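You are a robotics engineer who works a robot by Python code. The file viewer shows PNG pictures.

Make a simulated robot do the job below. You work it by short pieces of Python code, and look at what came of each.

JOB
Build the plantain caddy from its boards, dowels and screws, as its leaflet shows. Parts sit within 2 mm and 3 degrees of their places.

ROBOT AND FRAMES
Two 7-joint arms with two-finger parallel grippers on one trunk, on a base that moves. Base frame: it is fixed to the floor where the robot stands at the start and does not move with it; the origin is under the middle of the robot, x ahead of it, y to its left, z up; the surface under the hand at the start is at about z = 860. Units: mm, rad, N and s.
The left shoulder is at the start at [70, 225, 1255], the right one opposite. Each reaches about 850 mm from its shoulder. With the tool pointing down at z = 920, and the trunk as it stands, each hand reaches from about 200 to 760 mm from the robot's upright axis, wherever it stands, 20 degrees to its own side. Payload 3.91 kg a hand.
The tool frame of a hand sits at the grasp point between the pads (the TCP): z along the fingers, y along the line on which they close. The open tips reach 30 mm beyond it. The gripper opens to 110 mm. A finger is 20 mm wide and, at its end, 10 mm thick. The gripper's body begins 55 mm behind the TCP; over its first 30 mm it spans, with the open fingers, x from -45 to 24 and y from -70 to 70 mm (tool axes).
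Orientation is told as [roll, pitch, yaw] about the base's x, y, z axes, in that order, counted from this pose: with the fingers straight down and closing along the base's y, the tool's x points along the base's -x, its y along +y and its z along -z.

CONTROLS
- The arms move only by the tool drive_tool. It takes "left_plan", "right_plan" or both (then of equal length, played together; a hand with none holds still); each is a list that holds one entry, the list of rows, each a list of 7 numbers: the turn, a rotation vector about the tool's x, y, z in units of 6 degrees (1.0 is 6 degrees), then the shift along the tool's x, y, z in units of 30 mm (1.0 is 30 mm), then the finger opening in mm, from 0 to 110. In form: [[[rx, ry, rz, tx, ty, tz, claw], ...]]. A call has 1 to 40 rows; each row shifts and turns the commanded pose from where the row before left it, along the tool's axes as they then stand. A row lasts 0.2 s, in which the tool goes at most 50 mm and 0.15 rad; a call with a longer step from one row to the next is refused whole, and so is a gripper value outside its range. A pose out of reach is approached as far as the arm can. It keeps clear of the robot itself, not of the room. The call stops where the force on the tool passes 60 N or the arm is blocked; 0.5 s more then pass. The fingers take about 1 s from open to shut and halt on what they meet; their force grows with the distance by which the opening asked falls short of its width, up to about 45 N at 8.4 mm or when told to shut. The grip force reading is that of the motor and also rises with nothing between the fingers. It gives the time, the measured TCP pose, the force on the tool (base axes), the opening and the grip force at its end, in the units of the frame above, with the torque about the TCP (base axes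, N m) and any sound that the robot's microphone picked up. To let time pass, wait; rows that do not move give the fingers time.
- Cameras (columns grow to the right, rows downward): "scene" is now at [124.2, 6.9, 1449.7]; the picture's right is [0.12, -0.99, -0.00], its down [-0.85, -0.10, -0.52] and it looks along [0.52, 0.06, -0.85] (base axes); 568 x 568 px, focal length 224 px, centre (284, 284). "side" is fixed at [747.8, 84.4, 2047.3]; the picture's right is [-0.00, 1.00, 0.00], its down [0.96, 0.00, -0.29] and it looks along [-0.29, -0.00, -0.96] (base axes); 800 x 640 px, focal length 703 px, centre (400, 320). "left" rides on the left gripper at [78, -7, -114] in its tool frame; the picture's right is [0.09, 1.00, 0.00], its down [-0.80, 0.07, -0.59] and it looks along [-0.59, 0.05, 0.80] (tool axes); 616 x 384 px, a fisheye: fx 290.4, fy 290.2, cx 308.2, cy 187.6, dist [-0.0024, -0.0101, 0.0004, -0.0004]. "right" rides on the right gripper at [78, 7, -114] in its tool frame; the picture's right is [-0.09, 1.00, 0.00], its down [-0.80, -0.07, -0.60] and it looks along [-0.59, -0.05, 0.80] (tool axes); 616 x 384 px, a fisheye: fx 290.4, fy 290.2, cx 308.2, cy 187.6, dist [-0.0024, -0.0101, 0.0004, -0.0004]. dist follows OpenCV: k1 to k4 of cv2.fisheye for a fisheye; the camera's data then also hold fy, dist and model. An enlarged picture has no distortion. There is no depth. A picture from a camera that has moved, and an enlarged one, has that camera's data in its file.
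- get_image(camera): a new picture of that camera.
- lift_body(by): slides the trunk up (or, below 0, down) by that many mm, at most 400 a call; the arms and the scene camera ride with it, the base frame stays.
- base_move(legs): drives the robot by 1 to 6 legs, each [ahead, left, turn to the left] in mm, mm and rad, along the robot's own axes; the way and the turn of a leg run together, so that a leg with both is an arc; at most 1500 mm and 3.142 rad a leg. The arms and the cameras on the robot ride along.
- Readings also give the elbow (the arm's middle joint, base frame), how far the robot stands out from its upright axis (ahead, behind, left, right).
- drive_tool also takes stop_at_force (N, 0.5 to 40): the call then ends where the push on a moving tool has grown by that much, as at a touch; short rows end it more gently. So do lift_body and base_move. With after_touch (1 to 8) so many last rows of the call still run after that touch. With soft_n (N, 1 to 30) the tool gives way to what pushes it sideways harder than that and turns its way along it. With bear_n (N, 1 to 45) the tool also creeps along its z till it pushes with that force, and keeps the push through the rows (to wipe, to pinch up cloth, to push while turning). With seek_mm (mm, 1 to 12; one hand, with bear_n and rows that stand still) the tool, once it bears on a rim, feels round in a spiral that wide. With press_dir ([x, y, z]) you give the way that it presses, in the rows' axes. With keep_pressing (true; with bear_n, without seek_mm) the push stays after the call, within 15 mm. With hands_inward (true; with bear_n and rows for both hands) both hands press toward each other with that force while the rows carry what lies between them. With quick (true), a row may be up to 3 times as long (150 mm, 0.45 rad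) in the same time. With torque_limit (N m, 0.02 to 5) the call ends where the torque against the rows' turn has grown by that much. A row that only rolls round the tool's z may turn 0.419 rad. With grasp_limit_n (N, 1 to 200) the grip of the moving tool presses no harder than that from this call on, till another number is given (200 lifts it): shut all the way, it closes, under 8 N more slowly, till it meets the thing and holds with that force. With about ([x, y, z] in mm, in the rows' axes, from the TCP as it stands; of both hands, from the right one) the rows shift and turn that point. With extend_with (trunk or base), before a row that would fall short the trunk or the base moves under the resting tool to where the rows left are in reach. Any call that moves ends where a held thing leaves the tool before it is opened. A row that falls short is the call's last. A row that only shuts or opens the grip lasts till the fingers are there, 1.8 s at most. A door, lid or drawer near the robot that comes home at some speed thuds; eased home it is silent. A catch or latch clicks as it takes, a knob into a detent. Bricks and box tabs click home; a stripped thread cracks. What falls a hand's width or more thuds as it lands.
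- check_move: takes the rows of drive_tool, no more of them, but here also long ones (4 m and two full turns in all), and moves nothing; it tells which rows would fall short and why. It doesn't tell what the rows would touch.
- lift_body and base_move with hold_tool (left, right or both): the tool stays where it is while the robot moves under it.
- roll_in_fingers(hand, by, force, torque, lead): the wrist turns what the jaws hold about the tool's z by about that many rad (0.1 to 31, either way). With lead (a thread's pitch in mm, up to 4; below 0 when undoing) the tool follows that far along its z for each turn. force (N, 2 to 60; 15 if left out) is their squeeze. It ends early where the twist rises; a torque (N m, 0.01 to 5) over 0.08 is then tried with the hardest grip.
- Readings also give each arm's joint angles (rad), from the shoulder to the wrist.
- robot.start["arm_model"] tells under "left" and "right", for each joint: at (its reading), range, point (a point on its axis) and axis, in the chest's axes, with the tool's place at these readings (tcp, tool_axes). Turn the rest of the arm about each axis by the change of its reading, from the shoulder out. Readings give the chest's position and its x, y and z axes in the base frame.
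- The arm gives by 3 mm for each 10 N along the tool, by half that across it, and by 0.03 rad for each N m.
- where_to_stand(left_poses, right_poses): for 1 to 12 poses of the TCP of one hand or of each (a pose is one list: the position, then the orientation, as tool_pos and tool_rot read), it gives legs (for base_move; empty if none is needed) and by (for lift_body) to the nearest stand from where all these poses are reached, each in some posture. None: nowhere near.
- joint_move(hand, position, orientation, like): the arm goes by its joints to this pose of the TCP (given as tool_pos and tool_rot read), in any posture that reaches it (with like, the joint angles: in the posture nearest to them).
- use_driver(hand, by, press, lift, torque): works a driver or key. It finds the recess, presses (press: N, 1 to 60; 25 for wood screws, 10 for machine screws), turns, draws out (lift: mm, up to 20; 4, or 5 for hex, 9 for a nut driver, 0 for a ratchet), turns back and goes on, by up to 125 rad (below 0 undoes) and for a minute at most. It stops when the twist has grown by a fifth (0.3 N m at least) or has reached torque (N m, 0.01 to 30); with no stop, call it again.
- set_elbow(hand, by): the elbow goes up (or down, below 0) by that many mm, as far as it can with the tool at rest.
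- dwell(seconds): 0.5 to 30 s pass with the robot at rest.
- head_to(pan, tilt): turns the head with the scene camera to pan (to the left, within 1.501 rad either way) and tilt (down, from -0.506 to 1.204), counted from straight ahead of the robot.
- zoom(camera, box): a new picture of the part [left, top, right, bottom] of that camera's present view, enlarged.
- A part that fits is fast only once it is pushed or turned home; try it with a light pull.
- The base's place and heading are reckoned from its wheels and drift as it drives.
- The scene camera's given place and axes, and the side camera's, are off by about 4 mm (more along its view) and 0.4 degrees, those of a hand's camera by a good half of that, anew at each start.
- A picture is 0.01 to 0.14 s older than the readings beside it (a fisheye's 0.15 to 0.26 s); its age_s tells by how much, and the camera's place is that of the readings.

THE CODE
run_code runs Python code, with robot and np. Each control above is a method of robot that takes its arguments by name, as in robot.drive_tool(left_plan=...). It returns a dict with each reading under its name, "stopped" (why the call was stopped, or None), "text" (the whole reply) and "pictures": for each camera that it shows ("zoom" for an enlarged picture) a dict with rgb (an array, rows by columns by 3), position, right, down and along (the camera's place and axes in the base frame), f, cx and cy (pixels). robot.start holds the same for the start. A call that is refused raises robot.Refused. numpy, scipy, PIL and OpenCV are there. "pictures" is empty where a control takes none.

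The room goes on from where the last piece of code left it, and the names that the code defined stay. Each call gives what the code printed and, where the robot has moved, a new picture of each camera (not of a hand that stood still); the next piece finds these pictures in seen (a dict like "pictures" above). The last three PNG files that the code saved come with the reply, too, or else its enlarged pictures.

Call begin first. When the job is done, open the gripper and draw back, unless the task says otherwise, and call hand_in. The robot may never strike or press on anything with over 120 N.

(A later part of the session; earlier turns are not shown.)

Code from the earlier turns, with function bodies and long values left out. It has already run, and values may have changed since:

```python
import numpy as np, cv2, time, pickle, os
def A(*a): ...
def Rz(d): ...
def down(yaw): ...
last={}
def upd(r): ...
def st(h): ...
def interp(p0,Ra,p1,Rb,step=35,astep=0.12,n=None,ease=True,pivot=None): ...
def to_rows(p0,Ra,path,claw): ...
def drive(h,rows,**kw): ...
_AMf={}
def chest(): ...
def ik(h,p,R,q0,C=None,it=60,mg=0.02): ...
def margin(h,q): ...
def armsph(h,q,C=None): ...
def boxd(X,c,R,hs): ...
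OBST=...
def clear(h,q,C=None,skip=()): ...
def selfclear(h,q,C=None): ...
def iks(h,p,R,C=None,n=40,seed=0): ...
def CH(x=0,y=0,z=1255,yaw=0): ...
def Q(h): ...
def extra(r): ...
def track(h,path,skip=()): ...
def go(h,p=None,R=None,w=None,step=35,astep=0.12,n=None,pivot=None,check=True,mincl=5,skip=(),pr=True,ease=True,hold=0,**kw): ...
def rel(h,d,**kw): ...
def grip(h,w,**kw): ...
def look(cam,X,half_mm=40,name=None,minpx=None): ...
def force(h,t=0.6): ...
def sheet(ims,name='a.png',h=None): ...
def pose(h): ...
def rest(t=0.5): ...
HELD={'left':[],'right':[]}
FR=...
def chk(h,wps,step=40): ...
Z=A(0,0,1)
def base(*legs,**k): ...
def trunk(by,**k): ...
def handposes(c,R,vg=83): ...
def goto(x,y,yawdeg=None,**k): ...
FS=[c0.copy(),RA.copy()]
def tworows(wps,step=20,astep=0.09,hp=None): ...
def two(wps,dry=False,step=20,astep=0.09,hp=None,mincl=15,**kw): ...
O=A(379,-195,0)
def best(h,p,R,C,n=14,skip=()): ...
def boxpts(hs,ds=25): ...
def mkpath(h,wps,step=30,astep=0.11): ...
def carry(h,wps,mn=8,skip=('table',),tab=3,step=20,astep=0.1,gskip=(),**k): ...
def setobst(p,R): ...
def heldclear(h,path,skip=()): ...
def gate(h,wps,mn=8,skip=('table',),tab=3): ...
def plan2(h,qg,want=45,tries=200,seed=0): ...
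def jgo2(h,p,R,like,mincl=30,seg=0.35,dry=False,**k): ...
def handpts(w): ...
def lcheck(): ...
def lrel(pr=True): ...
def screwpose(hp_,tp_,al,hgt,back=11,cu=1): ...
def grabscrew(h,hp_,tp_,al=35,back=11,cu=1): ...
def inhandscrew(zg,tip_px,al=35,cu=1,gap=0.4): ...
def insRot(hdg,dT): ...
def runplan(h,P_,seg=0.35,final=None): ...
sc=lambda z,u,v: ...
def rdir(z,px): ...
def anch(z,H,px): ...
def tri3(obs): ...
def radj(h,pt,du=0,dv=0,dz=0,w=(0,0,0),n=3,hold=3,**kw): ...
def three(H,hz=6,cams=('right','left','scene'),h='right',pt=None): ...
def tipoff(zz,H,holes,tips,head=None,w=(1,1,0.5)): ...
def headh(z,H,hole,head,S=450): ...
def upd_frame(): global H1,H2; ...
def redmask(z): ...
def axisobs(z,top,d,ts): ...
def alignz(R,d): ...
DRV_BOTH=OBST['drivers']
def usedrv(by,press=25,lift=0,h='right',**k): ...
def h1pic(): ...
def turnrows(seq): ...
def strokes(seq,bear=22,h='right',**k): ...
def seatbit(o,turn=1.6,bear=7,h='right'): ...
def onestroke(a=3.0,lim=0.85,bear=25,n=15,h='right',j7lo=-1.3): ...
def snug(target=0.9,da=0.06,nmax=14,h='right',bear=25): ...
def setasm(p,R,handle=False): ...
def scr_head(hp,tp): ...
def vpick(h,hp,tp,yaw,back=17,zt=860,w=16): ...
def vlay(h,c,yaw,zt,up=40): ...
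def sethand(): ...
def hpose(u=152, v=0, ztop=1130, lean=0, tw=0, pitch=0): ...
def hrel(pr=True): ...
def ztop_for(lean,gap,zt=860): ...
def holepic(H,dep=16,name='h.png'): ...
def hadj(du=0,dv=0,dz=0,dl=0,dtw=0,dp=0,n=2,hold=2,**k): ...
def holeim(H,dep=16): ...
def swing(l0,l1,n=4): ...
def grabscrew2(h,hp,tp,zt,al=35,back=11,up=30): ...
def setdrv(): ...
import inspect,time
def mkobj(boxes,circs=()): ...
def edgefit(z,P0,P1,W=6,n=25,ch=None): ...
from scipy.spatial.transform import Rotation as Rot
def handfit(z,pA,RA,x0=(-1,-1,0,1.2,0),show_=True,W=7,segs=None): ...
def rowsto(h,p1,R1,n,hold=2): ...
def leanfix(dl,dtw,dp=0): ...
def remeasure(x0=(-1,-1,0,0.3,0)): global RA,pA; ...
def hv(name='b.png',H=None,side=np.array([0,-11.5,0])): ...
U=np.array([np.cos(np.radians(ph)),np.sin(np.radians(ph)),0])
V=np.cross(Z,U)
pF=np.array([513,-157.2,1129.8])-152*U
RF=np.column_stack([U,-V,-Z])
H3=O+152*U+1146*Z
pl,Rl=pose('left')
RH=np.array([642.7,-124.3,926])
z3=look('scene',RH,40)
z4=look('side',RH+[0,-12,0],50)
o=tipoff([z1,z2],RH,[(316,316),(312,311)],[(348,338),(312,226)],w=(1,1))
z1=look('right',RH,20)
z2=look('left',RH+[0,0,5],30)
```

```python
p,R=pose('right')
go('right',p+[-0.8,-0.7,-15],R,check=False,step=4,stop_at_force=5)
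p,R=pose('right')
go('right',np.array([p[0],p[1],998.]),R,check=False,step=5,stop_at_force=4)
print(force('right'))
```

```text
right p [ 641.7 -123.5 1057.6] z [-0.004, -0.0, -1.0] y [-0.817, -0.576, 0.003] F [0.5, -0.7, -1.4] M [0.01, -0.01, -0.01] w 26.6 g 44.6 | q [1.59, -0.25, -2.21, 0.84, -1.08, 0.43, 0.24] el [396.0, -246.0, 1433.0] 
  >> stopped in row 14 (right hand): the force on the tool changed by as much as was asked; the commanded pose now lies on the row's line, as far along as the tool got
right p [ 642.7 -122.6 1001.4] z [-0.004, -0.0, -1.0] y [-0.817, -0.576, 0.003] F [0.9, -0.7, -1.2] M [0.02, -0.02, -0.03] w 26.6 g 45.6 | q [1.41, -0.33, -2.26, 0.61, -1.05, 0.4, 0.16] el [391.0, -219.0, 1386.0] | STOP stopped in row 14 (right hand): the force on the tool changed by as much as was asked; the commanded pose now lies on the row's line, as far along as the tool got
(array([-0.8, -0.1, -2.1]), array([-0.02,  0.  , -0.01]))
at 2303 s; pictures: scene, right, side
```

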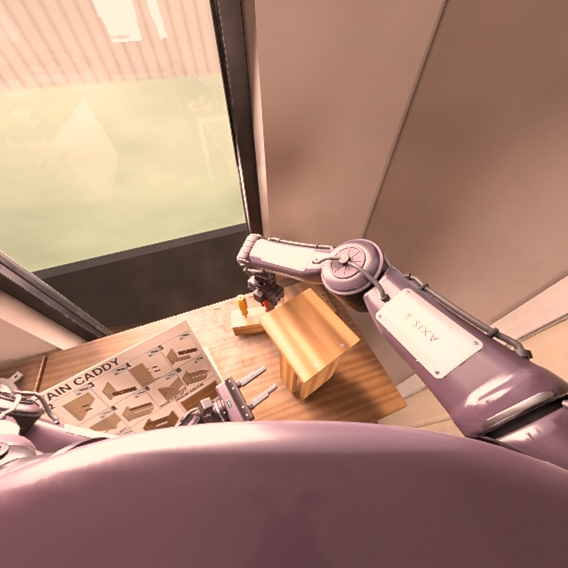

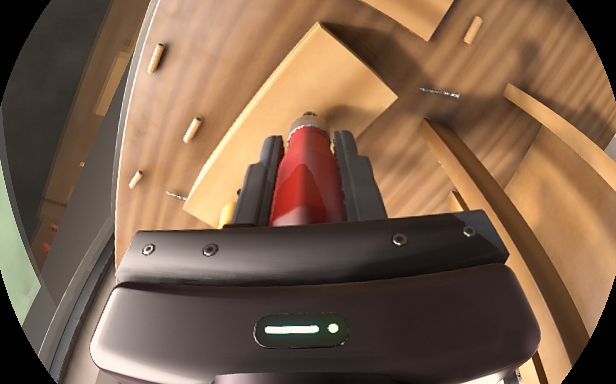

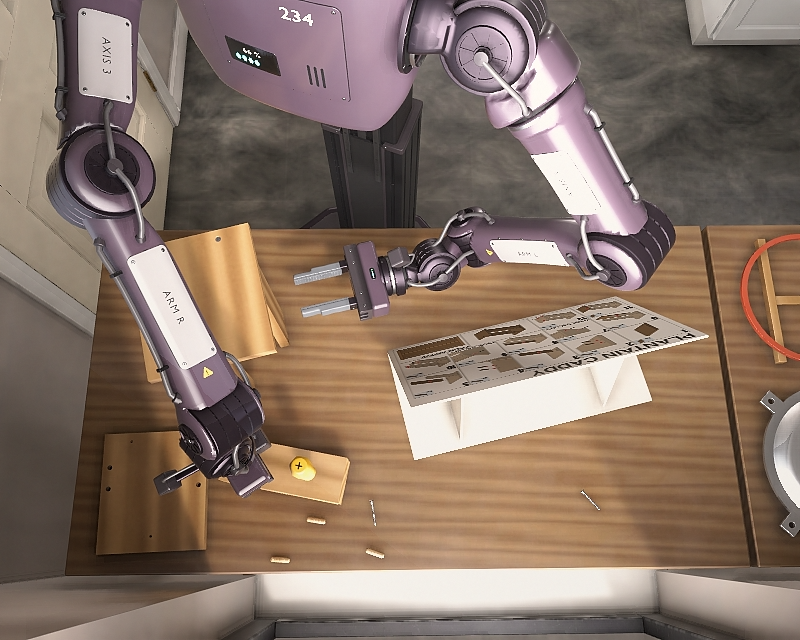

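```python
rel('right',[0,0,-0.6],step=1,check=False)
grip('right',40); grip('right',62)
HELD['right']=[]; HP_=handpts; OBST['drivers']=DRV_BOTH
rest(0.5)
p,R=pose('right')
go('right',p+[0,0,95],R,check=False,step=15,stop_at_force=6)
go('right',p+[0,0,140],R,check=False)
rest(0.6)
z1=look('left',RH+[0,30,40],120)
```

```text
right p [ 642.6 -124.1 1003. ] z [-0.004, -0.0, -1.0] y [-0.817, -0.576, 0.003] F [-0.1, 0.0, -0.3] M [-0.03, -0.03, -0.01] w 26.6 g 44.9 | q [1.41, -0.33, -2.26, 0.61, -1.05, 0.41, 0.15] el [391.0, -219.0, 1386.0] 
right p [ 641.3 -123.5 1096.7] z [-0.008, -0.002, -1.0] y [-0.817, -0.576, 0.008] F [0.3, -0.4, 0.5] M [0.01, 0.02, 0.0] w 61.6 g 0.1 | q [1.61, -0.2, -2.05, 0.87, -1.22, 0.34, 0.17] el [391.0, -261.0, 1446.0] 
right p [ 643.4 -124.9 1144.4] z [-0.008, -0.002, -1.0] y [-0.817, -0.576, 0.008] F [-0.2, 0.6, 0.1] M [0.0, 0.01, 0.0] w 61.6 g 0.1 | q [1.72, -0.18, -2.02, 0.93, -1.26, 0.4, 0.19] el [392.0, -264.0, 1477.0]
at 2312 s; pictures: scene, right, side, 2769_zoom.png
```

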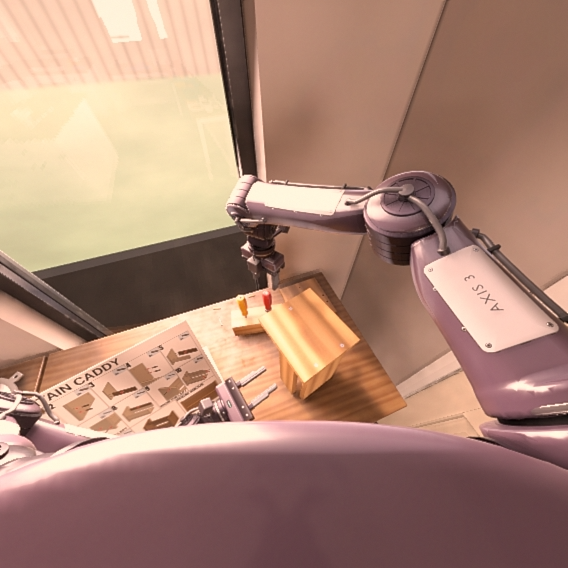

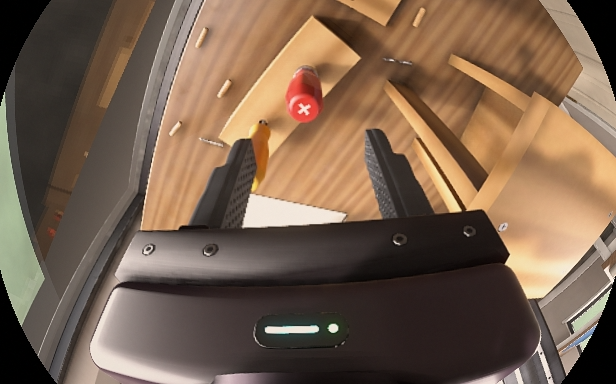

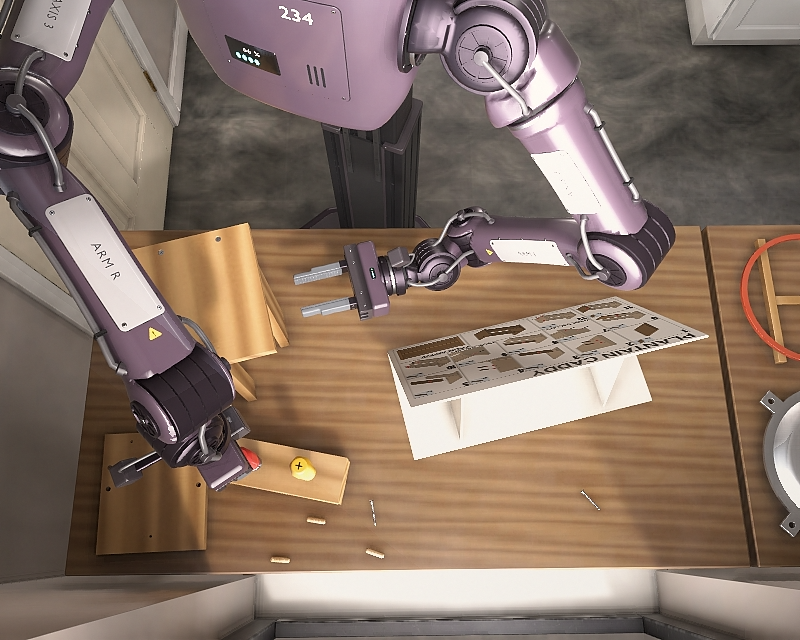

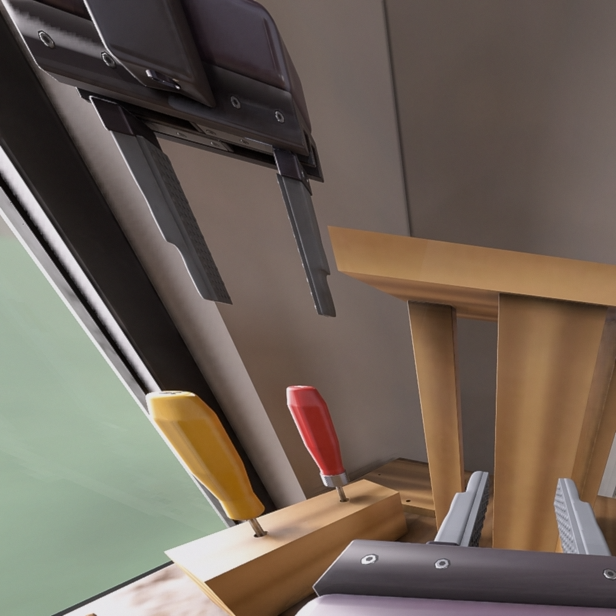

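```python
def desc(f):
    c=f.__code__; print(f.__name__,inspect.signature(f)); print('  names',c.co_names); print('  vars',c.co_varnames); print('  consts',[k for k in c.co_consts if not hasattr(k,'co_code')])
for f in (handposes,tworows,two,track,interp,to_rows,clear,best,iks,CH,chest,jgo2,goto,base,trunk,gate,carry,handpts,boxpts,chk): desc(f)
c=pF+58*U-125*Z
print(handposes(c,RF)); print(type(FS), FS if not hasattr(FS,'shape') else FS.shape)
print(OBST)
```

```text
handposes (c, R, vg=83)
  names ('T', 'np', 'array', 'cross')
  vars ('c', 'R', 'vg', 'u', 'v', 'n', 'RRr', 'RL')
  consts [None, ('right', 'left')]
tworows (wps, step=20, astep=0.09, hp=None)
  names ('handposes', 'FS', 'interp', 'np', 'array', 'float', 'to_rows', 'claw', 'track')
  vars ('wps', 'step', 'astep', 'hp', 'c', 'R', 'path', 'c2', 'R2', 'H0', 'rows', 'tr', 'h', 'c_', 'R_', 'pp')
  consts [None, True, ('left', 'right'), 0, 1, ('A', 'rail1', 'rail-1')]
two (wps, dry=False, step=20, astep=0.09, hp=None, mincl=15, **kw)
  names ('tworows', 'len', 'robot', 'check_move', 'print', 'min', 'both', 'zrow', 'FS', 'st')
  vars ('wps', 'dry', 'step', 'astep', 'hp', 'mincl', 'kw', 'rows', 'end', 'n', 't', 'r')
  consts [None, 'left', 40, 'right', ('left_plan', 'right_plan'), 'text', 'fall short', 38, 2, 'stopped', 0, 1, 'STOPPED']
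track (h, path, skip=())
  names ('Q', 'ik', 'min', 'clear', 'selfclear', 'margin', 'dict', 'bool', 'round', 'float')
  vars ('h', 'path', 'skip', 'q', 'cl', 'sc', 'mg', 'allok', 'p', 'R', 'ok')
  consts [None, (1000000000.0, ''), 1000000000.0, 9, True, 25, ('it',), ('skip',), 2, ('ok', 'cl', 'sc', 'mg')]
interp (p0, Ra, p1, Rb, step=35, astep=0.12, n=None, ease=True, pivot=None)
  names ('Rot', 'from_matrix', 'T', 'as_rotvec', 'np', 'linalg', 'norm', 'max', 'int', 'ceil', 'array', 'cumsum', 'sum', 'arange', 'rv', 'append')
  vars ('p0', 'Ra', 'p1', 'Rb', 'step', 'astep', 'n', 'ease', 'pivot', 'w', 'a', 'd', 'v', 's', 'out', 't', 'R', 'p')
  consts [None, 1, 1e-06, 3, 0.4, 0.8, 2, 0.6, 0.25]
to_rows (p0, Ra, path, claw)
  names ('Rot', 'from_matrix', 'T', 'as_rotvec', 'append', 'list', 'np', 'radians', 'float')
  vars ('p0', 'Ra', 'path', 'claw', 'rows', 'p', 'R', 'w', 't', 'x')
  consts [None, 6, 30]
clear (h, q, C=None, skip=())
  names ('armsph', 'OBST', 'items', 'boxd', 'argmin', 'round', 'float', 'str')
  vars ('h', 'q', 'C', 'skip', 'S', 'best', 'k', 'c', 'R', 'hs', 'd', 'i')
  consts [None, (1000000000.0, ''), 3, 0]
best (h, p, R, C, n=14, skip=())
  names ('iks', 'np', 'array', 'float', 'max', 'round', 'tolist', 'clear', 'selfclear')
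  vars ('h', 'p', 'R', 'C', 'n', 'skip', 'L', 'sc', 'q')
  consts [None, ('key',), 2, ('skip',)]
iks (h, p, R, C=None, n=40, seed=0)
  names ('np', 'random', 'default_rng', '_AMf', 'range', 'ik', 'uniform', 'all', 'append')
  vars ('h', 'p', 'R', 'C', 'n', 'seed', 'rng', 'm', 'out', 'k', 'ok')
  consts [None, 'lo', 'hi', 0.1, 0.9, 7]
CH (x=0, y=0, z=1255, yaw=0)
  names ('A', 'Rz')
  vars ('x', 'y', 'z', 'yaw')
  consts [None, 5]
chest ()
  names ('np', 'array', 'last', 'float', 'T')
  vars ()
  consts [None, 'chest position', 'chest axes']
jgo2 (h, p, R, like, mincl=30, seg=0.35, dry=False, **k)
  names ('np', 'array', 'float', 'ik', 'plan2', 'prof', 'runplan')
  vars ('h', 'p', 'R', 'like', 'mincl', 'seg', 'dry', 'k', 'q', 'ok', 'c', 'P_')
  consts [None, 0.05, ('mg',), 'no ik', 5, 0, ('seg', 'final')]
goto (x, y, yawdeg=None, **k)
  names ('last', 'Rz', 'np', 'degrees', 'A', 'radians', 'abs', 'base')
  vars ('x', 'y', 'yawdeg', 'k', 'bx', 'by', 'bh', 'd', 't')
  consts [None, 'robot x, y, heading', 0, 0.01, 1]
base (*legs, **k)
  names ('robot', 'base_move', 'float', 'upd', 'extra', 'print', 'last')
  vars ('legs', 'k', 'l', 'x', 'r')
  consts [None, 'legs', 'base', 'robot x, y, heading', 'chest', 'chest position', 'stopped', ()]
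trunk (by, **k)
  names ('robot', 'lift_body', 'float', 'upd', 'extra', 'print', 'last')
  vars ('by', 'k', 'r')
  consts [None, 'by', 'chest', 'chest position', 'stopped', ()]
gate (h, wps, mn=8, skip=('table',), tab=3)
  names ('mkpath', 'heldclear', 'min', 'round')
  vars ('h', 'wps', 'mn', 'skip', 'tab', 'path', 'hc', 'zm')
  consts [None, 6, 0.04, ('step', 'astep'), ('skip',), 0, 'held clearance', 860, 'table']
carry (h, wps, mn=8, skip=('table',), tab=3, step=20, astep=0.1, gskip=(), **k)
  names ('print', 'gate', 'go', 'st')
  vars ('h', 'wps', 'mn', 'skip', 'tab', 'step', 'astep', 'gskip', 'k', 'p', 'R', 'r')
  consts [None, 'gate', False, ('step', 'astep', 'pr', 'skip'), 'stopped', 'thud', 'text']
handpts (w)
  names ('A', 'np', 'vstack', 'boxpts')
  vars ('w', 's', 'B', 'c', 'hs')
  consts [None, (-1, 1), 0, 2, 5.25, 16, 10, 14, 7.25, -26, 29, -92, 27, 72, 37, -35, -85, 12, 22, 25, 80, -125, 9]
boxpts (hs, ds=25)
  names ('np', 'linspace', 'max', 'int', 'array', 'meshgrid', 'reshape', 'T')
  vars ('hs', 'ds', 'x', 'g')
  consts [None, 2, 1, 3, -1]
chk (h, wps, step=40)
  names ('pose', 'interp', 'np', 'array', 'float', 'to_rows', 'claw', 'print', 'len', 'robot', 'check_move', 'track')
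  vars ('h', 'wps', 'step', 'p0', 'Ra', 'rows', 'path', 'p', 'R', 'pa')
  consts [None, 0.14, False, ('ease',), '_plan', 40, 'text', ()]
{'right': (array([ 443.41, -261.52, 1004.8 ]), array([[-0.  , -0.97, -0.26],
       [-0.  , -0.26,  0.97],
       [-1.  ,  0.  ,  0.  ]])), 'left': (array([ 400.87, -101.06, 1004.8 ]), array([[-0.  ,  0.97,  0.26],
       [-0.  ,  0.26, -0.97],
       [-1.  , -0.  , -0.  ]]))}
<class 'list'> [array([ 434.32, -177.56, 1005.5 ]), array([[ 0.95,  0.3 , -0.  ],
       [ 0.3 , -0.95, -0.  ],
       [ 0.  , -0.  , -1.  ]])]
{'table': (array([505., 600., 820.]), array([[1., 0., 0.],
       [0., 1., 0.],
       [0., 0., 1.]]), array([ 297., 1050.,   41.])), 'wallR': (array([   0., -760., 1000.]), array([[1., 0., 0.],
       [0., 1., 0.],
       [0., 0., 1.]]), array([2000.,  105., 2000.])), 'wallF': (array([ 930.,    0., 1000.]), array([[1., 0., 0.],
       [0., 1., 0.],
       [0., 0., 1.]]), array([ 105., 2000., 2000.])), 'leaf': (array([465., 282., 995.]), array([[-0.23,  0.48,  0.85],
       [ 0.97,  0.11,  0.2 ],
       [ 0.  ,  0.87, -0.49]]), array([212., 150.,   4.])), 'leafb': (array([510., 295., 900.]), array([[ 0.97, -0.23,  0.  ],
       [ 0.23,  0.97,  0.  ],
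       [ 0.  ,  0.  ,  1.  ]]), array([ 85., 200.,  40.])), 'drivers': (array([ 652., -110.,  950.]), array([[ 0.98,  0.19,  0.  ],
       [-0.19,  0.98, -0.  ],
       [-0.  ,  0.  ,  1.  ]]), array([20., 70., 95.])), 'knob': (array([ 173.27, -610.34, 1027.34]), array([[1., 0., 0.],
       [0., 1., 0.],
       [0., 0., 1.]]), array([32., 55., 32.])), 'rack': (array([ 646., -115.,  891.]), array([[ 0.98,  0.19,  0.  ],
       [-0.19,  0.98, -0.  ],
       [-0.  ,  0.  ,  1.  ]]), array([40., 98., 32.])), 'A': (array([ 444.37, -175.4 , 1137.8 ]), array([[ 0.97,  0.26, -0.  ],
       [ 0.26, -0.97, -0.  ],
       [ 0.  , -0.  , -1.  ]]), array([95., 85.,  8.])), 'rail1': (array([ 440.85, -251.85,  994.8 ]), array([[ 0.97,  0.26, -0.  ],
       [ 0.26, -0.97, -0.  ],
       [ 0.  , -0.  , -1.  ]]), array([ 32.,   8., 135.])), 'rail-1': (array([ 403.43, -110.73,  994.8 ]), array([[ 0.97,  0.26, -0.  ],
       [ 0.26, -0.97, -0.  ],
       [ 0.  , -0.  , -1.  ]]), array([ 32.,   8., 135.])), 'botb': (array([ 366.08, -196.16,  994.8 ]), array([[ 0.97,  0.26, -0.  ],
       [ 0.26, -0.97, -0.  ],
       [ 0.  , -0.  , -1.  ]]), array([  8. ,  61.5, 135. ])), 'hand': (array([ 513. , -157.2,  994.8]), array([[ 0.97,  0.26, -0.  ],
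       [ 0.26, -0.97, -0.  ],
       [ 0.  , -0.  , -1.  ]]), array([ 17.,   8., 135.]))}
at 2312 s; pictures: none, as the robot has not moved
```

```python
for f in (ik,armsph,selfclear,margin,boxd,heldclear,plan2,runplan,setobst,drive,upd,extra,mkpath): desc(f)
print(chest()); print(last['robot x, y, heading'])
for h in ('left','right'): print(h,_AMf[h]['lo'],_AMf[h]['hi'])
print(CH(105,4,1440,-19))
print([k for k in last.keys()])
S=armsph('left',Q('left')); print(np.round(S,0))
```

```text
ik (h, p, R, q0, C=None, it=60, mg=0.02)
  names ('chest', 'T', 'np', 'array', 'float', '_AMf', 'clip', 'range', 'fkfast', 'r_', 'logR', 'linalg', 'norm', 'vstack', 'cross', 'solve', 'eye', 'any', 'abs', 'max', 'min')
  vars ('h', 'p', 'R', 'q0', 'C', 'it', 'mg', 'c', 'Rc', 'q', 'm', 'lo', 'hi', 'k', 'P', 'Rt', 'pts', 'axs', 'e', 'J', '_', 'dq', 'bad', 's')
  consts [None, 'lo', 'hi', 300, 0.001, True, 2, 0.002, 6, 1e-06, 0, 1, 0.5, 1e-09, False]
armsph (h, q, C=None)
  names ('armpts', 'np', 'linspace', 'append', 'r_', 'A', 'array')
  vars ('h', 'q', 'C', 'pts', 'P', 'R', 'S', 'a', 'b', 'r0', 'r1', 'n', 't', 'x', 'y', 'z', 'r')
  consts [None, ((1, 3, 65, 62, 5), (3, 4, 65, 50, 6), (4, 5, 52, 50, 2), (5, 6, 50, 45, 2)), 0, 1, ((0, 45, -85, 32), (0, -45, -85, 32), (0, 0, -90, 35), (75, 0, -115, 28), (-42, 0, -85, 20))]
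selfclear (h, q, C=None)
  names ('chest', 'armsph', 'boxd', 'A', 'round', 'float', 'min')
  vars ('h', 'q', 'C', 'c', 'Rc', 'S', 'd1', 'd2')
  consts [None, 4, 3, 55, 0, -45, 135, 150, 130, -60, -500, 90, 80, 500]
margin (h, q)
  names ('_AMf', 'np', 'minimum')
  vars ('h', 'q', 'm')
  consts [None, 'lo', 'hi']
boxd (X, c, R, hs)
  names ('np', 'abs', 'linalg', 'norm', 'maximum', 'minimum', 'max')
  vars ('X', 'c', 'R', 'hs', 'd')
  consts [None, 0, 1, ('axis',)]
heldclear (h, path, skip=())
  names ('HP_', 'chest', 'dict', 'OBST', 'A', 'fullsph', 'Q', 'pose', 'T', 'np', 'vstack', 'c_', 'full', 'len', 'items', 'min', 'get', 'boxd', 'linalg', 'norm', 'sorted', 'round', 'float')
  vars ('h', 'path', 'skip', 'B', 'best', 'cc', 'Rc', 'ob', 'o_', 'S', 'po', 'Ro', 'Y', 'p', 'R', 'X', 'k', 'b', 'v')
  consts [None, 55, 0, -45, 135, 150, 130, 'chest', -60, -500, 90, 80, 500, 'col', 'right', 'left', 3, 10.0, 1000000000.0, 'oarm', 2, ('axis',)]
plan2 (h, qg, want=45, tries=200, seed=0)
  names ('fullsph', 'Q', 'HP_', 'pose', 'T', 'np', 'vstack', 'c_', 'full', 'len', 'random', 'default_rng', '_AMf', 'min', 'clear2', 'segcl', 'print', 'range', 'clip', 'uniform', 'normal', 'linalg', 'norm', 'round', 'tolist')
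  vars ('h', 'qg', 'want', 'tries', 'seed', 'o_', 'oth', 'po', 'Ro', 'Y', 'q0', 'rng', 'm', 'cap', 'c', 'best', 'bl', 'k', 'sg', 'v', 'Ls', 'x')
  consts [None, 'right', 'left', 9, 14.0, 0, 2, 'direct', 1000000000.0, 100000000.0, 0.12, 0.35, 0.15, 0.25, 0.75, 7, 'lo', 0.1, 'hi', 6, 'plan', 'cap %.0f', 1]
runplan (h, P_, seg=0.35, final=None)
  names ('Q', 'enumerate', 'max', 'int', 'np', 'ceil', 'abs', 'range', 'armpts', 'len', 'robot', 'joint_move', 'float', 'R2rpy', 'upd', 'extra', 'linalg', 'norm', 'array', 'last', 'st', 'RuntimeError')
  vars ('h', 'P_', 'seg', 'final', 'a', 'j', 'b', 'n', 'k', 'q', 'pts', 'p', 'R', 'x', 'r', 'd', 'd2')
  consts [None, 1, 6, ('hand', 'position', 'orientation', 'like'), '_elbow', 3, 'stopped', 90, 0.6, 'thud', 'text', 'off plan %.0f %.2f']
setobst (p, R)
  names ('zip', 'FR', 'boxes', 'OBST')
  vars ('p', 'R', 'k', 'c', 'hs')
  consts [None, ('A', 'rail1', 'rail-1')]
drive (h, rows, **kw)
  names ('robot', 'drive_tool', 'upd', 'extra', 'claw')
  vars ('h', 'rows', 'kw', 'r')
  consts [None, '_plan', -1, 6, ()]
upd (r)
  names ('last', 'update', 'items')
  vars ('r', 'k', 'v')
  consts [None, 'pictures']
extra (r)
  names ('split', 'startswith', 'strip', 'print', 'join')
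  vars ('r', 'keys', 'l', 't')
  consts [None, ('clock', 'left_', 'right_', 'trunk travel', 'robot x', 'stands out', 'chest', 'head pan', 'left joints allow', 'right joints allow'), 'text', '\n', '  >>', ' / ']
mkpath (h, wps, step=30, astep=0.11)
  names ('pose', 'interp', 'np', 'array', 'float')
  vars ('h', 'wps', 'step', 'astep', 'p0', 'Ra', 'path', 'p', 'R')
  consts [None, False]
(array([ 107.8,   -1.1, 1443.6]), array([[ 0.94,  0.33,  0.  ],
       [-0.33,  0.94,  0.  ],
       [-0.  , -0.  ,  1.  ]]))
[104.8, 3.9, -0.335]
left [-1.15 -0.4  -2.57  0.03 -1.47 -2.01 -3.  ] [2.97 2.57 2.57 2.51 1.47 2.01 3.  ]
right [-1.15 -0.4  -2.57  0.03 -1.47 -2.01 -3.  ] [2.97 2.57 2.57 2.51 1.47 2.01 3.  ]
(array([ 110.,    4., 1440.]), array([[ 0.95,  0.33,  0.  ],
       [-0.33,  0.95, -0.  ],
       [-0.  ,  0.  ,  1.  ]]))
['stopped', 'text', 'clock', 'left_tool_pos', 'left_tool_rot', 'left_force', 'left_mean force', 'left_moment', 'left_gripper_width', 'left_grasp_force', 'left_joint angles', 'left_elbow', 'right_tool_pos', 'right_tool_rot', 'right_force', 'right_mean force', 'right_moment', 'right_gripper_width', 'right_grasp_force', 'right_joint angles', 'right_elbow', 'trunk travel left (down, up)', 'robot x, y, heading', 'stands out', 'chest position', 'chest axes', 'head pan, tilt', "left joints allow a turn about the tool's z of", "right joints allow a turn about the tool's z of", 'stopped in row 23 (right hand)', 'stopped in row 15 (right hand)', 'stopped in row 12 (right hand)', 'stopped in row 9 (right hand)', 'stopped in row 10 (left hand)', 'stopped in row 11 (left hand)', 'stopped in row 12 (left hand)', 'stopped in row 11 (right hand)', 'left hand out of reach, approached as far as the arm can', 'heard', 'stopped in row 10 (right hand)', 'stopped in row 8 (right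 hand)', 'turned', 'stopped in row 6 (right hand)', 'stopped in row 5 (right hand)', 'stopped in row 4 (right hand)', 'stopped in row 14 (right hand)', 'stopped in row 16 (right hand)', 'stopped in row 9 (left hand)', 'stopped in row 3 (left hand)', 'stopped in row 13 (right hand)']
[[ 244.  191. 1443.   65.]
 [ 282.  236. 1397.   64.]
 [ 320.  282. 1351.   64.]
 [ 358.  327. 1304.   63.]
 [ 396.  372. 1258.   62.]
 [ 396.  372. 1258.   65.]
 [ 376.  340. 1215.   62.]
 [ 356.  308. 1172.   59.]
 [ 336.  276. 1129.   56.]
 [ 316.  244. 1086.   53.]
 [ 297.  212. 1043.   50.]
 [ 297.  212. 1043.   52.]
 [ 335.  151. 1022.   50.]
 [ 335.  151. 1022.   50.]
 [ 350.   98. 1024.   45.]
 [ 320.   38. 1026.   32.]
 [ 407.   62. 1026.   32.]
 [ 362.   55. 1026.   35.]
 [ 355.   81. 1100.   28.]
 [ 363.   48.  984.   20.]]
at 2312 s; pictures: none, as the robot has not moved
```

```python
ASMB=[(np.array(c,float),np.array(h,float)) for c,h in list(FR.boxes)+[((0,0,135),(8,61.5,135)),((152,0,135),(18,8,135))]]
ASMP=np.vstack([c+boxpts(h,20) for c,h in ASMB])
ASMK=('A','rail1','rail-1','botb','hand')
def RFof(phd):
    u=np.array([np.cos(np.radians(phd)),np.sin(np.radians(phd)),0]); return np.column_stack([u,-np.cross(Z,u),-Z])
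def hp2(c,R,vg=90,cam=1):
    # cam=1: camera toward the rails' free ends (+n); R columns: u, v(right side at the start), n
    u,v,n=R.T; out={}
    for h,s in (('right',1),('left',-1)):
        z=-s*v; x=cam*n; out[h]=(c+s*vg*v,np.column_stack([x,np.cross(z,x),z]))
    return out
def flipwps(c0,ph0,c1,ph1,sg,zt=1078,cm=None,phm=None,dg=125,nrot=6):
    cm=np.array(c1 if cm is None else cm,float); phm=ph1 if phm is None else phm
    R0=RFof(ph0); Rm=RFof(phm); R1=RFof(ph1)
    w=[(np.array(c0,float),R0),(np.r_[c0[:2],zt-30],R0),(np.r_[cm[:2],zt],Rm)]
    for k in range(1,nrot+1): w.append((np.r_[cm[:2],zt],Rm@Rot.from_rotvec([0,sg*np.pi*k/nrot,0]).as_matrix()))
    F=Rot.from_rotvec([0,np.pi,0]).as_matrix()
    w+=[(np.r_[c1[:2],zt-30],R1@F),(np.r_[c1[:2],876+dg],R1@F)]
    return w
def evalflip(w,C,cam,vg=90,dg=125,pr=False,nik=8):
    res={}
    for h in ('left','right'):
        p,R=hp2(*w[0],vg,cam)[h]; bestr=None
        for q0 in iks(h,p,R,C,n=nik):
            q=q0; mg=9; cl=(1e9,''); sc=1e9; ac=1e9; qs=[]
            for c,Rr in w:
                p1,R1=hp2(c,Rr,vg,cam)[h]; q,ok=ik(h,p1,R1,q,C,it=40)
                if not ok: mg=-1; break
                qs.append(q); mg=min(mg,float(np.min(margin(h,q)))); cl=min(cl,clear(h,q,C,skip=ASMK)); sc=min(sc,selfclear(h,q,C))
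                S=armsph(h,q,C)[:13]; X=c+(ASMP-[58,0,dg])@Rr.T
                ac=min(ac,float((np.linalg.norm(X[:,None]-S[None,:,:3],axis=2)-S[:,3]).min()))
            if mg<0: continue
            score=min(mg*200,cl[0],sc,ac)
            if bestr is None or score>bestr[0]: bestr=(round(score),round(mg,2),cl,sc,round(ac),qs)
        res[h]=bestr
    tc=1e9; oc=(1e9,'')
    for c,Rr in w:
        X=c+(ASMP-[58,0,dg])@Rr.T; Y=(X-C[0])@C[1]
        tc=min(tc,boxd(Y,A(55,0,-45),np.eye(3),A(135,150,130)).min(),boxd(Y,A(-60,0,-500),np.eye(3),A(90,80,500)).min())
        for k,b in OBST.items():
            if k not in ASMK and k!='table': oc=min(oc,(round(float(boxd(X,*b).min())),k))
    return res,round(tc),oc
c0=pF+58*U-125*Z
t0=time.time()
for stand in [(38,-20,1343,-7.7),(105,4,1440,-19),(40,-60,1343,0),(20,-60,1343,-7)]:
  for cam,sg in ((1,1),(1,-1),(-1,1),(-1,-1)):
    w=flipwps(c0,14.85,(415,-90),10,sg)
    res,tc,oc=evalflip(w,CH(*stand),cam)
    print(stand,cam,sg,{h:(r[:5] if r else None) for h,r in res.items()},tc,oc)
print(time.time()-t0)
```

```text
(38, -20, 1343, -7.7) 1 1 {'left': (4, 0.02, (36, 'leaf16'), 56, 149), 'right': (8, 0.04, (41, 'table18'), 188, 137)} 28 (52, 'drivers')
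(38, -20, 1343, -7.7) 1 -1 {'left': None, 'right': None} 32 (17, 'drivers')
(38, -20, 1343, -7.7) -1 1 {'left': None, 'right': None} 28 (52, 'drivers')
(38, -20, 1343, -7.7) -1 -1 {'left': (36, 0.36, (36, 'leaf15'), 87, 149), 'right': (37, 0.27, (37, 'table18'), 188, 140)} 32 (17, 'drivers')
(105, 4, 1440, -19) 1 1 {'left': (36, 0.24, (36, 'leaf16'), 94, 149), 'right': (4, 0.02, (41, 'table18'), 129, 101)} 36 (52, 'drivers')
(105, 4, 1440, -19) 1 -1 {'left': (4, 0.02, (36, 'leaf16'), 14, 149), 'right': (4, 0.02, (41, 'table18'), 136, 101)} 50 (17, 'drivers')
(105, 4, 1440, -19) -1 1 {'left': (4, 0.02, (36, 'leaf15'), 87, 149), 'right': None} 36 (52, 'drivers')
(105, 4, 1440, -19) -1 -1 {'left': (36, 0.49, (36, 'leaf15'), 94, 149), 'right': (4, 0.02, (37, 'table18'), 119, 92)} 50 (17, 'drivers')
(40, -60, 1343, 0) 1 1 {'left': (4, 0.02, (36, 'leaf16'), 77, 149), 'right': (4, 0.02, (41, 'table18'), 162, 149)} 26 (52, 'drivers')
(40, -60, 1343, 0) 1 -1 {'left': None, 'right': None} 24 (17, 'drivers')
(40, -60, 1343, 0) -1 1 {'left': None, 'right': None} 26 (52, 'drivers')
(40, -60, 1343, 0) -1 -1 {'left': (36, 0.24, (36, 'leaf15'), 95, 149), 'right': (6, 0.03, (37, 'table18'), 162, 149)} 24 (17, 'drivers')
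(20, -60, 1343, -7) 1 1 {'left': (4, 0.02, (36, 'leaf16'), 75, 149), 'right': (41, 0.32, (41, 'table18'), 193, 146)} 41 (52, 'drivers')
(20, -60, 1343, -7) 1 -1 {'left': None, 'right': None} 42 (17, 'drivers')
(20, -60, 1343, -7) -1 1 {'left': None, 'right': None} 41 (52, 'drivers')
(20, -60, 1343, -7) -1 -1 {'left': (36, 0.27, (36, 'leaf15'), 101, 149), 'right': (21, 0.1, (37, 'table18'), 193, 149)} 42 (17, 'drivers')
10.094266414642334
at 2312 s; pictures: none, as the robot has not moved
```

```python
for stand in [(25,-20,1343,-7.7),(25,-35,1343,-7.7),(25,-20,1320,-7.7)]:
    w=flipwps(c0,14.85,(410,-90),10,-1,cm=(402,-100))
    res,tc,oc=evalflip(w,CH(*stand),-1,nik=14)
    print(stand,{h:(r[:5] if r else None) for h,r in res.items()},tc,oc)
    if stand==(25,-20,1343,-7.7): res0=res
for h in res0: print(h,np.round(res0[h][5],2))
go('right',np.array([640,-135,1310.]),down(125))
go('right',np.array([590,-310,1315.]),down(100))
pl,Rl=pose('left'); go('left',pl+[0,10,85],Rl)
```

```text
(25, -20, 1343, -7.7) {'left': (37, 0.35, (37, 'table18'), 88, 149), 'right': (37, 0.23, (37, 'table18'), 192, 136)} 33 (28, 'drivers')
(25, -35, 1343, -7.7) {'left': (37, 0.26, (37, 'table18'), 86, 149), 'right': (37, 0.19, (37, 'table18'), 187, 143)} 31 (28, 'drivers')
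(25, -20, 1320, -7.7) {'left': (37, 0.19, (37, 'table18'), 77, 149), 'right': (37, 0.21, (37, 'table18'), 186, 142)} 25 (28, 'drivers')
left [[ 0.17  0.81 -1.07  1.9   0.    0.35 -2.63]
 [ 0.18  0.87 -1.03  2.03 -0.01  0.26 -2.57]
 [ 0.11  1.2  -0.94  2.16  0.02  0.47 -2.44]
 [ 0.07  1.18 -0.89  2.16 -0.01  0.47 -1.92]
 [ 0.03  1.17 -0.83  2.16 -0.03  0.47 -1.41]
 [-0.01  1.15 -0.78  2.16 -0.07  0.47 -0.9 ]
 [-0.06  1.13 -0.72  2.16 -0.1   0.47 -0.39]
 [-0.1   1.11 -0.66  2.16 -0.14  0.47  0.12]
 [-0.15  1.08 -0.6   2.16 -0.19  0.47  0.62]
 [-0.13  1.05 -0.63  2.05 -0.21  0.54  0.57]
 [-0.09  0.97 -0.71  1.91 -0.24  0.6   0.48]]
right [[ 1.06  0.81 -1.93  1.06  0.52  1.64 -1.85]
 [ 1.18  0.9  -1.98  1.21  0.54  1.6  -1.79]
 [ 1.46  0.92 -2.34  1.58  0.65  1.22 -1.79]
 [ 1.42  0.96 -2.23  1.6   0.47  1.23 -1.38]
 [ 1.37  0.99 -2.12  1.62  0.29  1.25 -0.97]
 [ 1.31  1.01 -2.01  1.62  0.12  1.25 -0.56]
 [ 1.24  1.03 -1.89  1.62 -0.04  1.25 -0.14]
 [ 1.17  1.04 -1.78  1.62 -0.2   1.25  0.28]
 [ 1.1   1.03 -1.66  1.61 -0.35  1.24  0.7 ]
 [ 1.07  0.95 -1.69  1.52 -0.33  1.25  0.67]
 [ 1.02  0.86 -1.74  1.37 -0.3   1.29  0.61]]
right p [ 641.2 -135.2 1308.2] z [0.0, 0.001, -1.0] y [-0.822, -0.569, -0.001] F [0.1, 0.5, 0.7] M [0.02, -0.03, 0.02] w 61.6 g 0.0 | q [2.14, -0.18, -2.15, 1.04, -1.28, 0.82, 0.23] el [356.0, -256.0, 1588.0] 
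right p [ 589.1 -311.3 1315.2] z [0.002, -0.003, -1.0] y [-0.984, -0.179, -0.001] F [-0.5, -0.5, -0.4] M [0.02, -0.02, 0.0] w 61.6 g 0.1 | q [2.22, 0.3, -2.19, 1.37, -1.31, 0.67, 0.45] el [298.0, -385.0, 1611.0] 
left p [ 391.3  -21.4 1112.6] z [0.271, -0.962, 0.032] y [-0.963, -0.271, 0.004] F [-0.5, 0.2, -0.3] M [-0.01, 0.01, 0.02] w 43.8 g 0.0 | q [0.6, 1.13, -2.12, 2.12, 0.93, 0.39, -2.56] el [400.0, 415.0, 1320.0]
at 2319 s; pictures: scene, right, left, side
```

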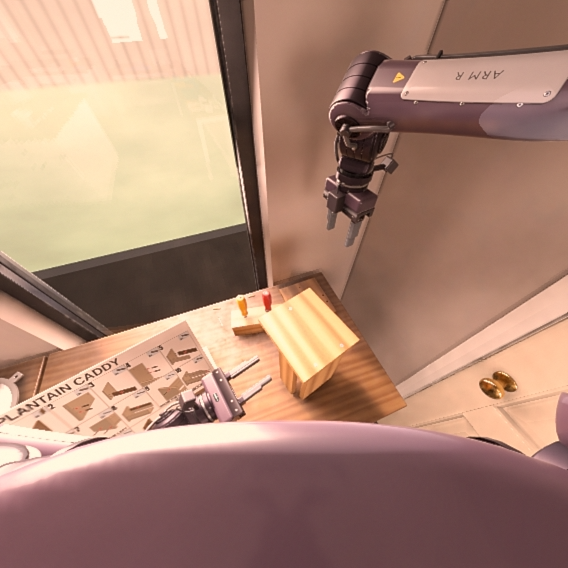

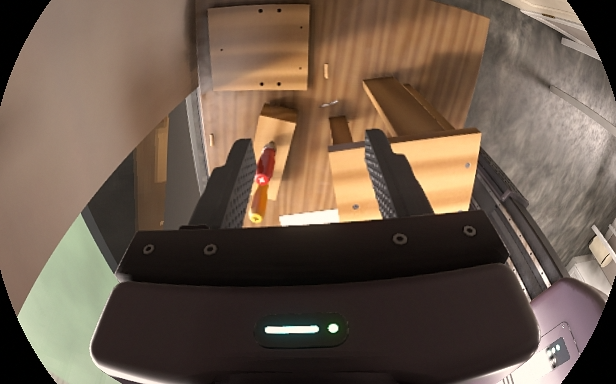

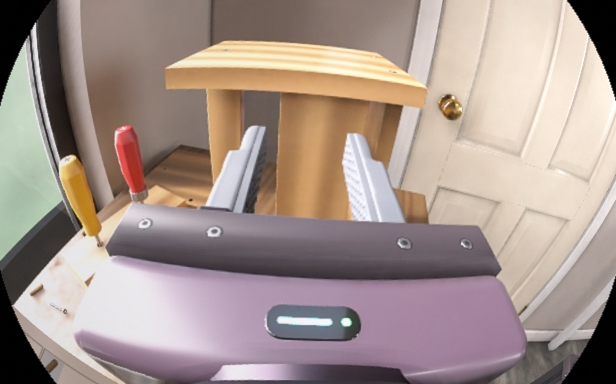

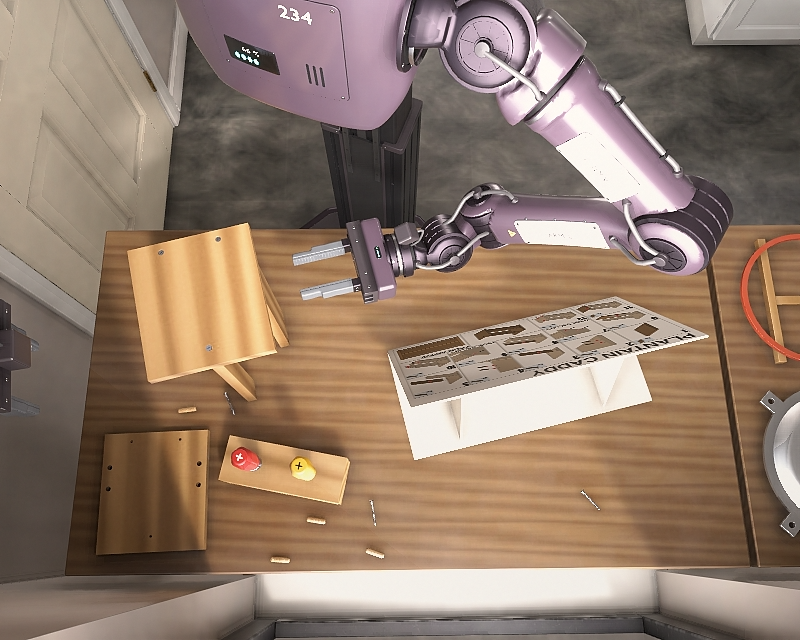

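```python
def basecheck(x,y,yaw,dz=0,skip=()):
    bx,by,bh=last['robot x, y, heading']; c,Rc=chest(); out={}
    off=Rz(-np.degrees(bh))@(c-A(bx,by,0))
    for h in ('left','right'):
        m=(1e9,'')
        for t in np.linspace(0,1,9):
            a=np.degrees(bh)+(yaw-np.degrees(bh))*t
            Cc=(A(bx+(x-bx)*t,by+(y-by)*t,0)+Rz(a)@off,Rz(a)); m=min(m,clear(h,Q(h),Cc,skip=skip))
        m2=min(clear(h,Q(h),(Cc[0]+A(0,0,dz*t),Cc[1]),skip=skip) for t in (0.33,0.66,1))
        out[h]=(m,m2)
    return out
print(basecheck(25,-20,-7.7,1343-chest()[0][2]))
goto(25,-20,-7.7)
trunk(1343-chest()[0][2])
st('left');st('right')
```

```text
{'left': ((110, 'leaf16'), (88, 'table19')), 'right': ((163, 'wallF16'), (126, 'A15'))}
base [25.1, -23.7, -0.14] chest [21.8, -26.2, 1442.8] None
chest [26.0, -24.2, 1342.7] None
left p [ 308.3    9.5 1013.1] z [0.45, -0.892, 0.035] y [-0.893, -0.45, 0.004] F [0.2, -1.0, -0.4] M [-0.03, -0.02, 0.02] w 43.8 g 0.0 | q [0.6, 1.13, -2.11, 2.12, 0.93, 0.39, -2.56] el [234.0, 442.0, 1223.0] 
right p [ 557.5 -234.1 1216.5] z [0.0, -0.001, -1.0] y [-0.932, -0.364, 0.0] F [-0.1, 0.4, -0.1] M [0.01, 0.0, 0.02] w 61.6 g 0.1 | q [2.22, 0.3, -2.18, 1.38, -1.31, 0.67, 0.45] el [285.0, -362.0, 1510.0]
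at 2323 s; pictures: scene, right, left, side
```

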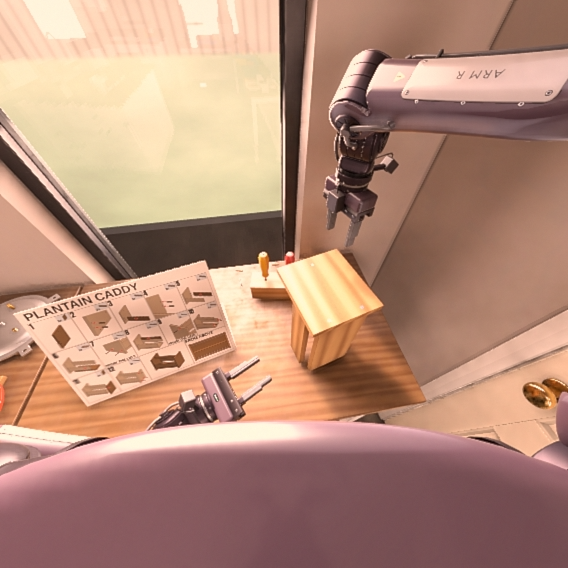

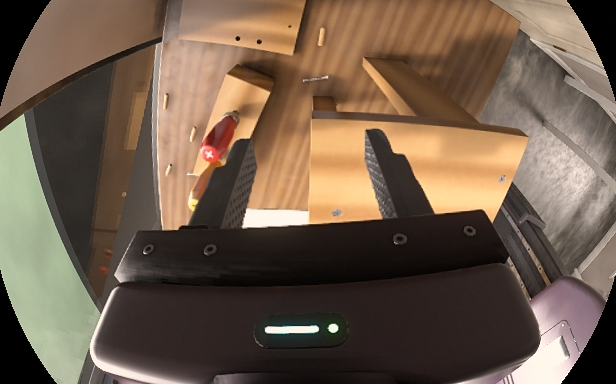

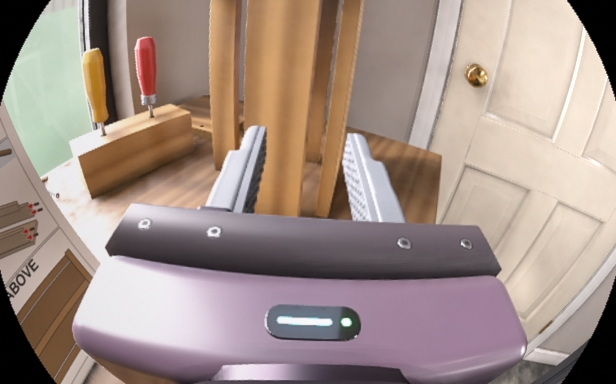

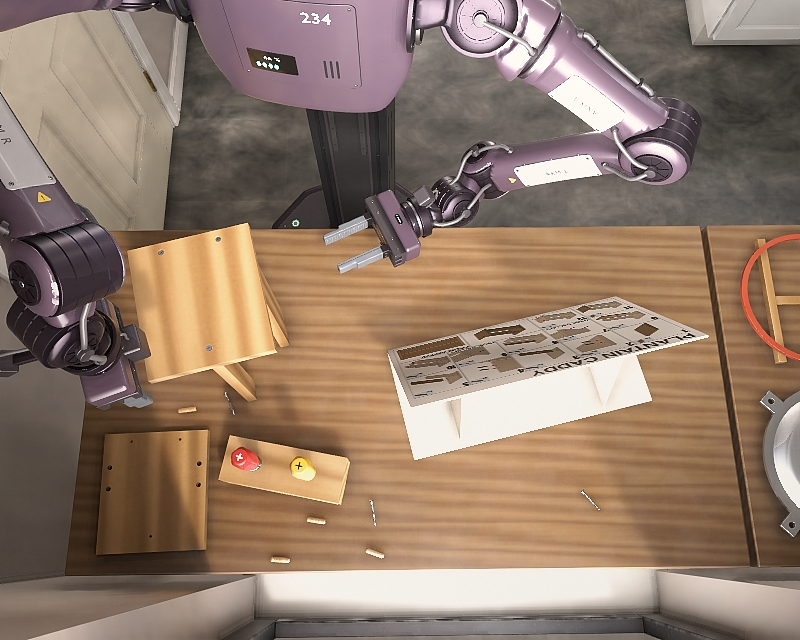

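```python
Hs=hp2(c0,RF,135,-1)
qr,ok=ik('right',*Hs['right'],res0['right'][5][0]); print(np.round(qr,2),ok,clear('right',qr))
jgo2('right',*Hs['right'],qr,dry=True)
chk('left',[(Hs['left'][0]+20*V,Hs['left'][1])])
```

```text
[ 1.01  0.76 -1.81  0.87  0.45  1.8  -1.87] True (82, 'table19')
Traceback (most recent call last):
  File "code349", line 3, in <module>
    jgo2('right',*Hs['right'],qr,dry=True)
    ~~~~^^^^^^^^^^^^^^^^^^^^^^^^^^^^^^^^^^
  File "code148", line 21, in jgo2
    c,P_=plan2(h,q,**k)
         ~~~~~^^^^^^^^^
  File "code148", line 3, in plan2
    if HP_[o_] is not None:
       ~~~^^^^
TypeError: 'function' object is not subscriptable
at 2323 s; pictures: none, as the robot has not moved
```

```python
HP_={'left':handpts(76),'right':handpts(76)}
print(HELD, HP_['left'].shape, HP_['left'].min(0),HP_['left'].max(0))
jgo2('right',*Hs['right'],qr,dry=True)
chk('left',[(Hs['left'][0]+20*V,Hs['left'][1])])
print(gate('left',[(Hs['left'][0]+20*V,Hs['left'][1])]))
```

```text
{'left': [(array([-155.52,    0.  ,   18.67]), 20), (array([-125.55,    0.  ,   20.08]), 20), (array([-95.59,   0.  ,  21.49]), 20), (array([-65.62,   0.  ,  22.91]), 20), (array([-35.65,   0.  ,  24.32]), 20), (array([-5.69,  0.  , 25.73]), 20), (array([24.28,  0.  , 27.15]), 20), (array([54.25,  0.  , 28.56]), 20), (array([84.21,  0.  , 29.97]), 20)], 'right': []} (1443, 3) [ -47.  -72. -150.] [102.  72.  30.]
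plan (19.35323985663959, 'A23') cap 19 [[1.68, 0.7, -2.01, 0.88, -0.16, 1.44, -0.84], [1.01, 0.76, -1.81, 0.87, 0.45, 1.8, -1.87]]
   [553, -233, 1218] el [285, -362, 1510] 38 A23
   [590, -203, 1207] el [293, -392, 1473] 19 A23
   [622, -207, 1213] el [293, -419, 1435] 44 A23
   [640, -249, 1220] el [286, -445, 1397] 76 A23
   [634, -318, 1215] el [271, -467, 1362] 105 wallF18
   [634, -318, 1215] el [271, -467, 1362] 105 wallF18
   [602, -312, 1157] el [268, -470, 1323] 51 A20
   [562, -309, 1103] el [258, -472, 1285] 34 A20
   [513, -309, 1052] el [243, -473, 1249] 29 rail120
   [457, -312, 1005] el [222, -474, 1217] 21 rail123
3 every row is in reach {'ok': True, 'cl': (65, 'leafb16'), 'sc': 72, 'mg': 0.44}
([(44, 'rail-1'), (57, 'chest'), (59, 'leaf')], 958)
at 2323 s; pictures: scene, side
```

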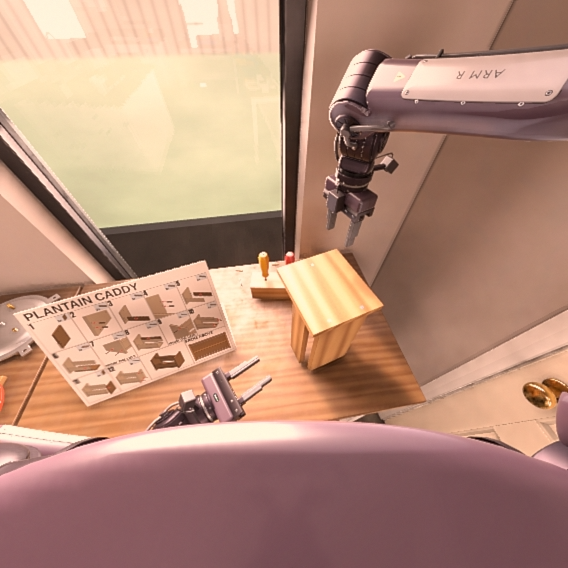

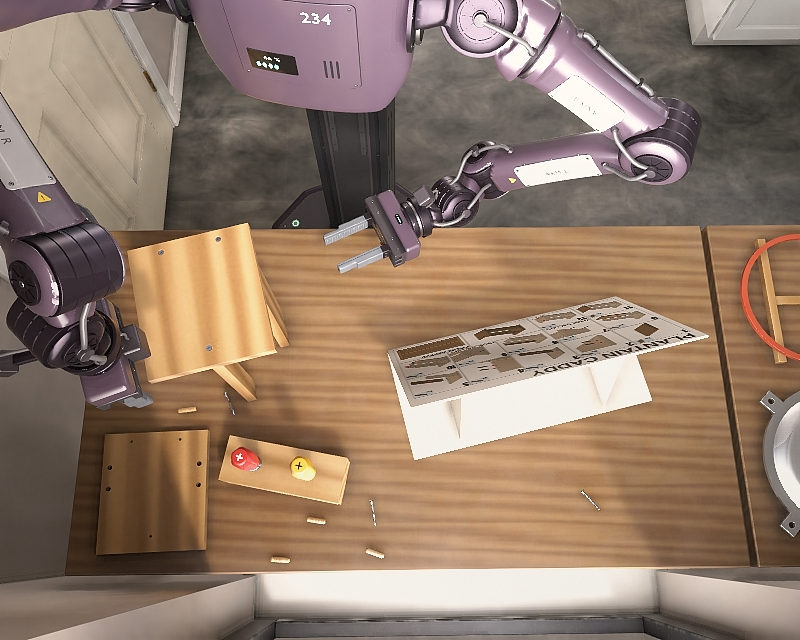

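```python
HELD['left']=[]
p,R=pose('right')
go('right',p+[10,-50,45],R)
Hs=hp2(c0,RF,152,-1)
ph_=Hs['right'][0]+[0,0,215]
qh,ok=ik('right',ph_,Hs['right'][1],qr); print(np.round(qh,2),ok,clear('right',qh))
jgo2('right',ph_,Hs['right'][1],qh,dry=True)
```

```text
right p [ 568.1 -286.8 1260.1] z [0.0, -0.001, -1.0] y [-0.932, -0.364, 0.0] F [-0.6, 0.7, -1.1] M [-0.01, -0.04, -0.01] w 61.6 g 0.0 | q [2.31, 0.3, -2.33, 1.26, -1.35, 0.81, 0.26] el [268.0, -360.0, 1532.0] 
[ 1.4   1.11 -1.76  1.37  0.4   1.71 -1.52] True (56, 'wallR5')
plan (55.69962398508608, 'wallR5') cap 45 [[2.09, 0.58, -2.1, 1.21, -0.81, 1.19, -0.11], [1.4, 1.11, -1.76, 1.37, 0.4, 1.71, -1.52]]
   [562, -285, 1262] el [270, -359, 1530] 97 A23
   [573, -258, 1254] el [272, -380, 1514] 77 A23
   [580, -237, 1256] el [272, -400, 1498] 69 A23
   [585, -223, 1266] el [270, -419, 1481] 73 A23
   [587, -219, 1282] el [266, -437, 1464] 84 A23
   [587, -219, 1282] el [266, -437, 1464] 84 A23
   [572, -220, 1266] el [258, -469, 1416] 64 A23
   [547, -244, 1255] el [237, -496, 1373] 56 A23
   [510, -283, 1240] el [206, -518, 1338] 60 A23
   [461, -328, 1220] el [167, -534, 1314] 56 wallR5
at 2325 s; pictures: scene, right, side
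```

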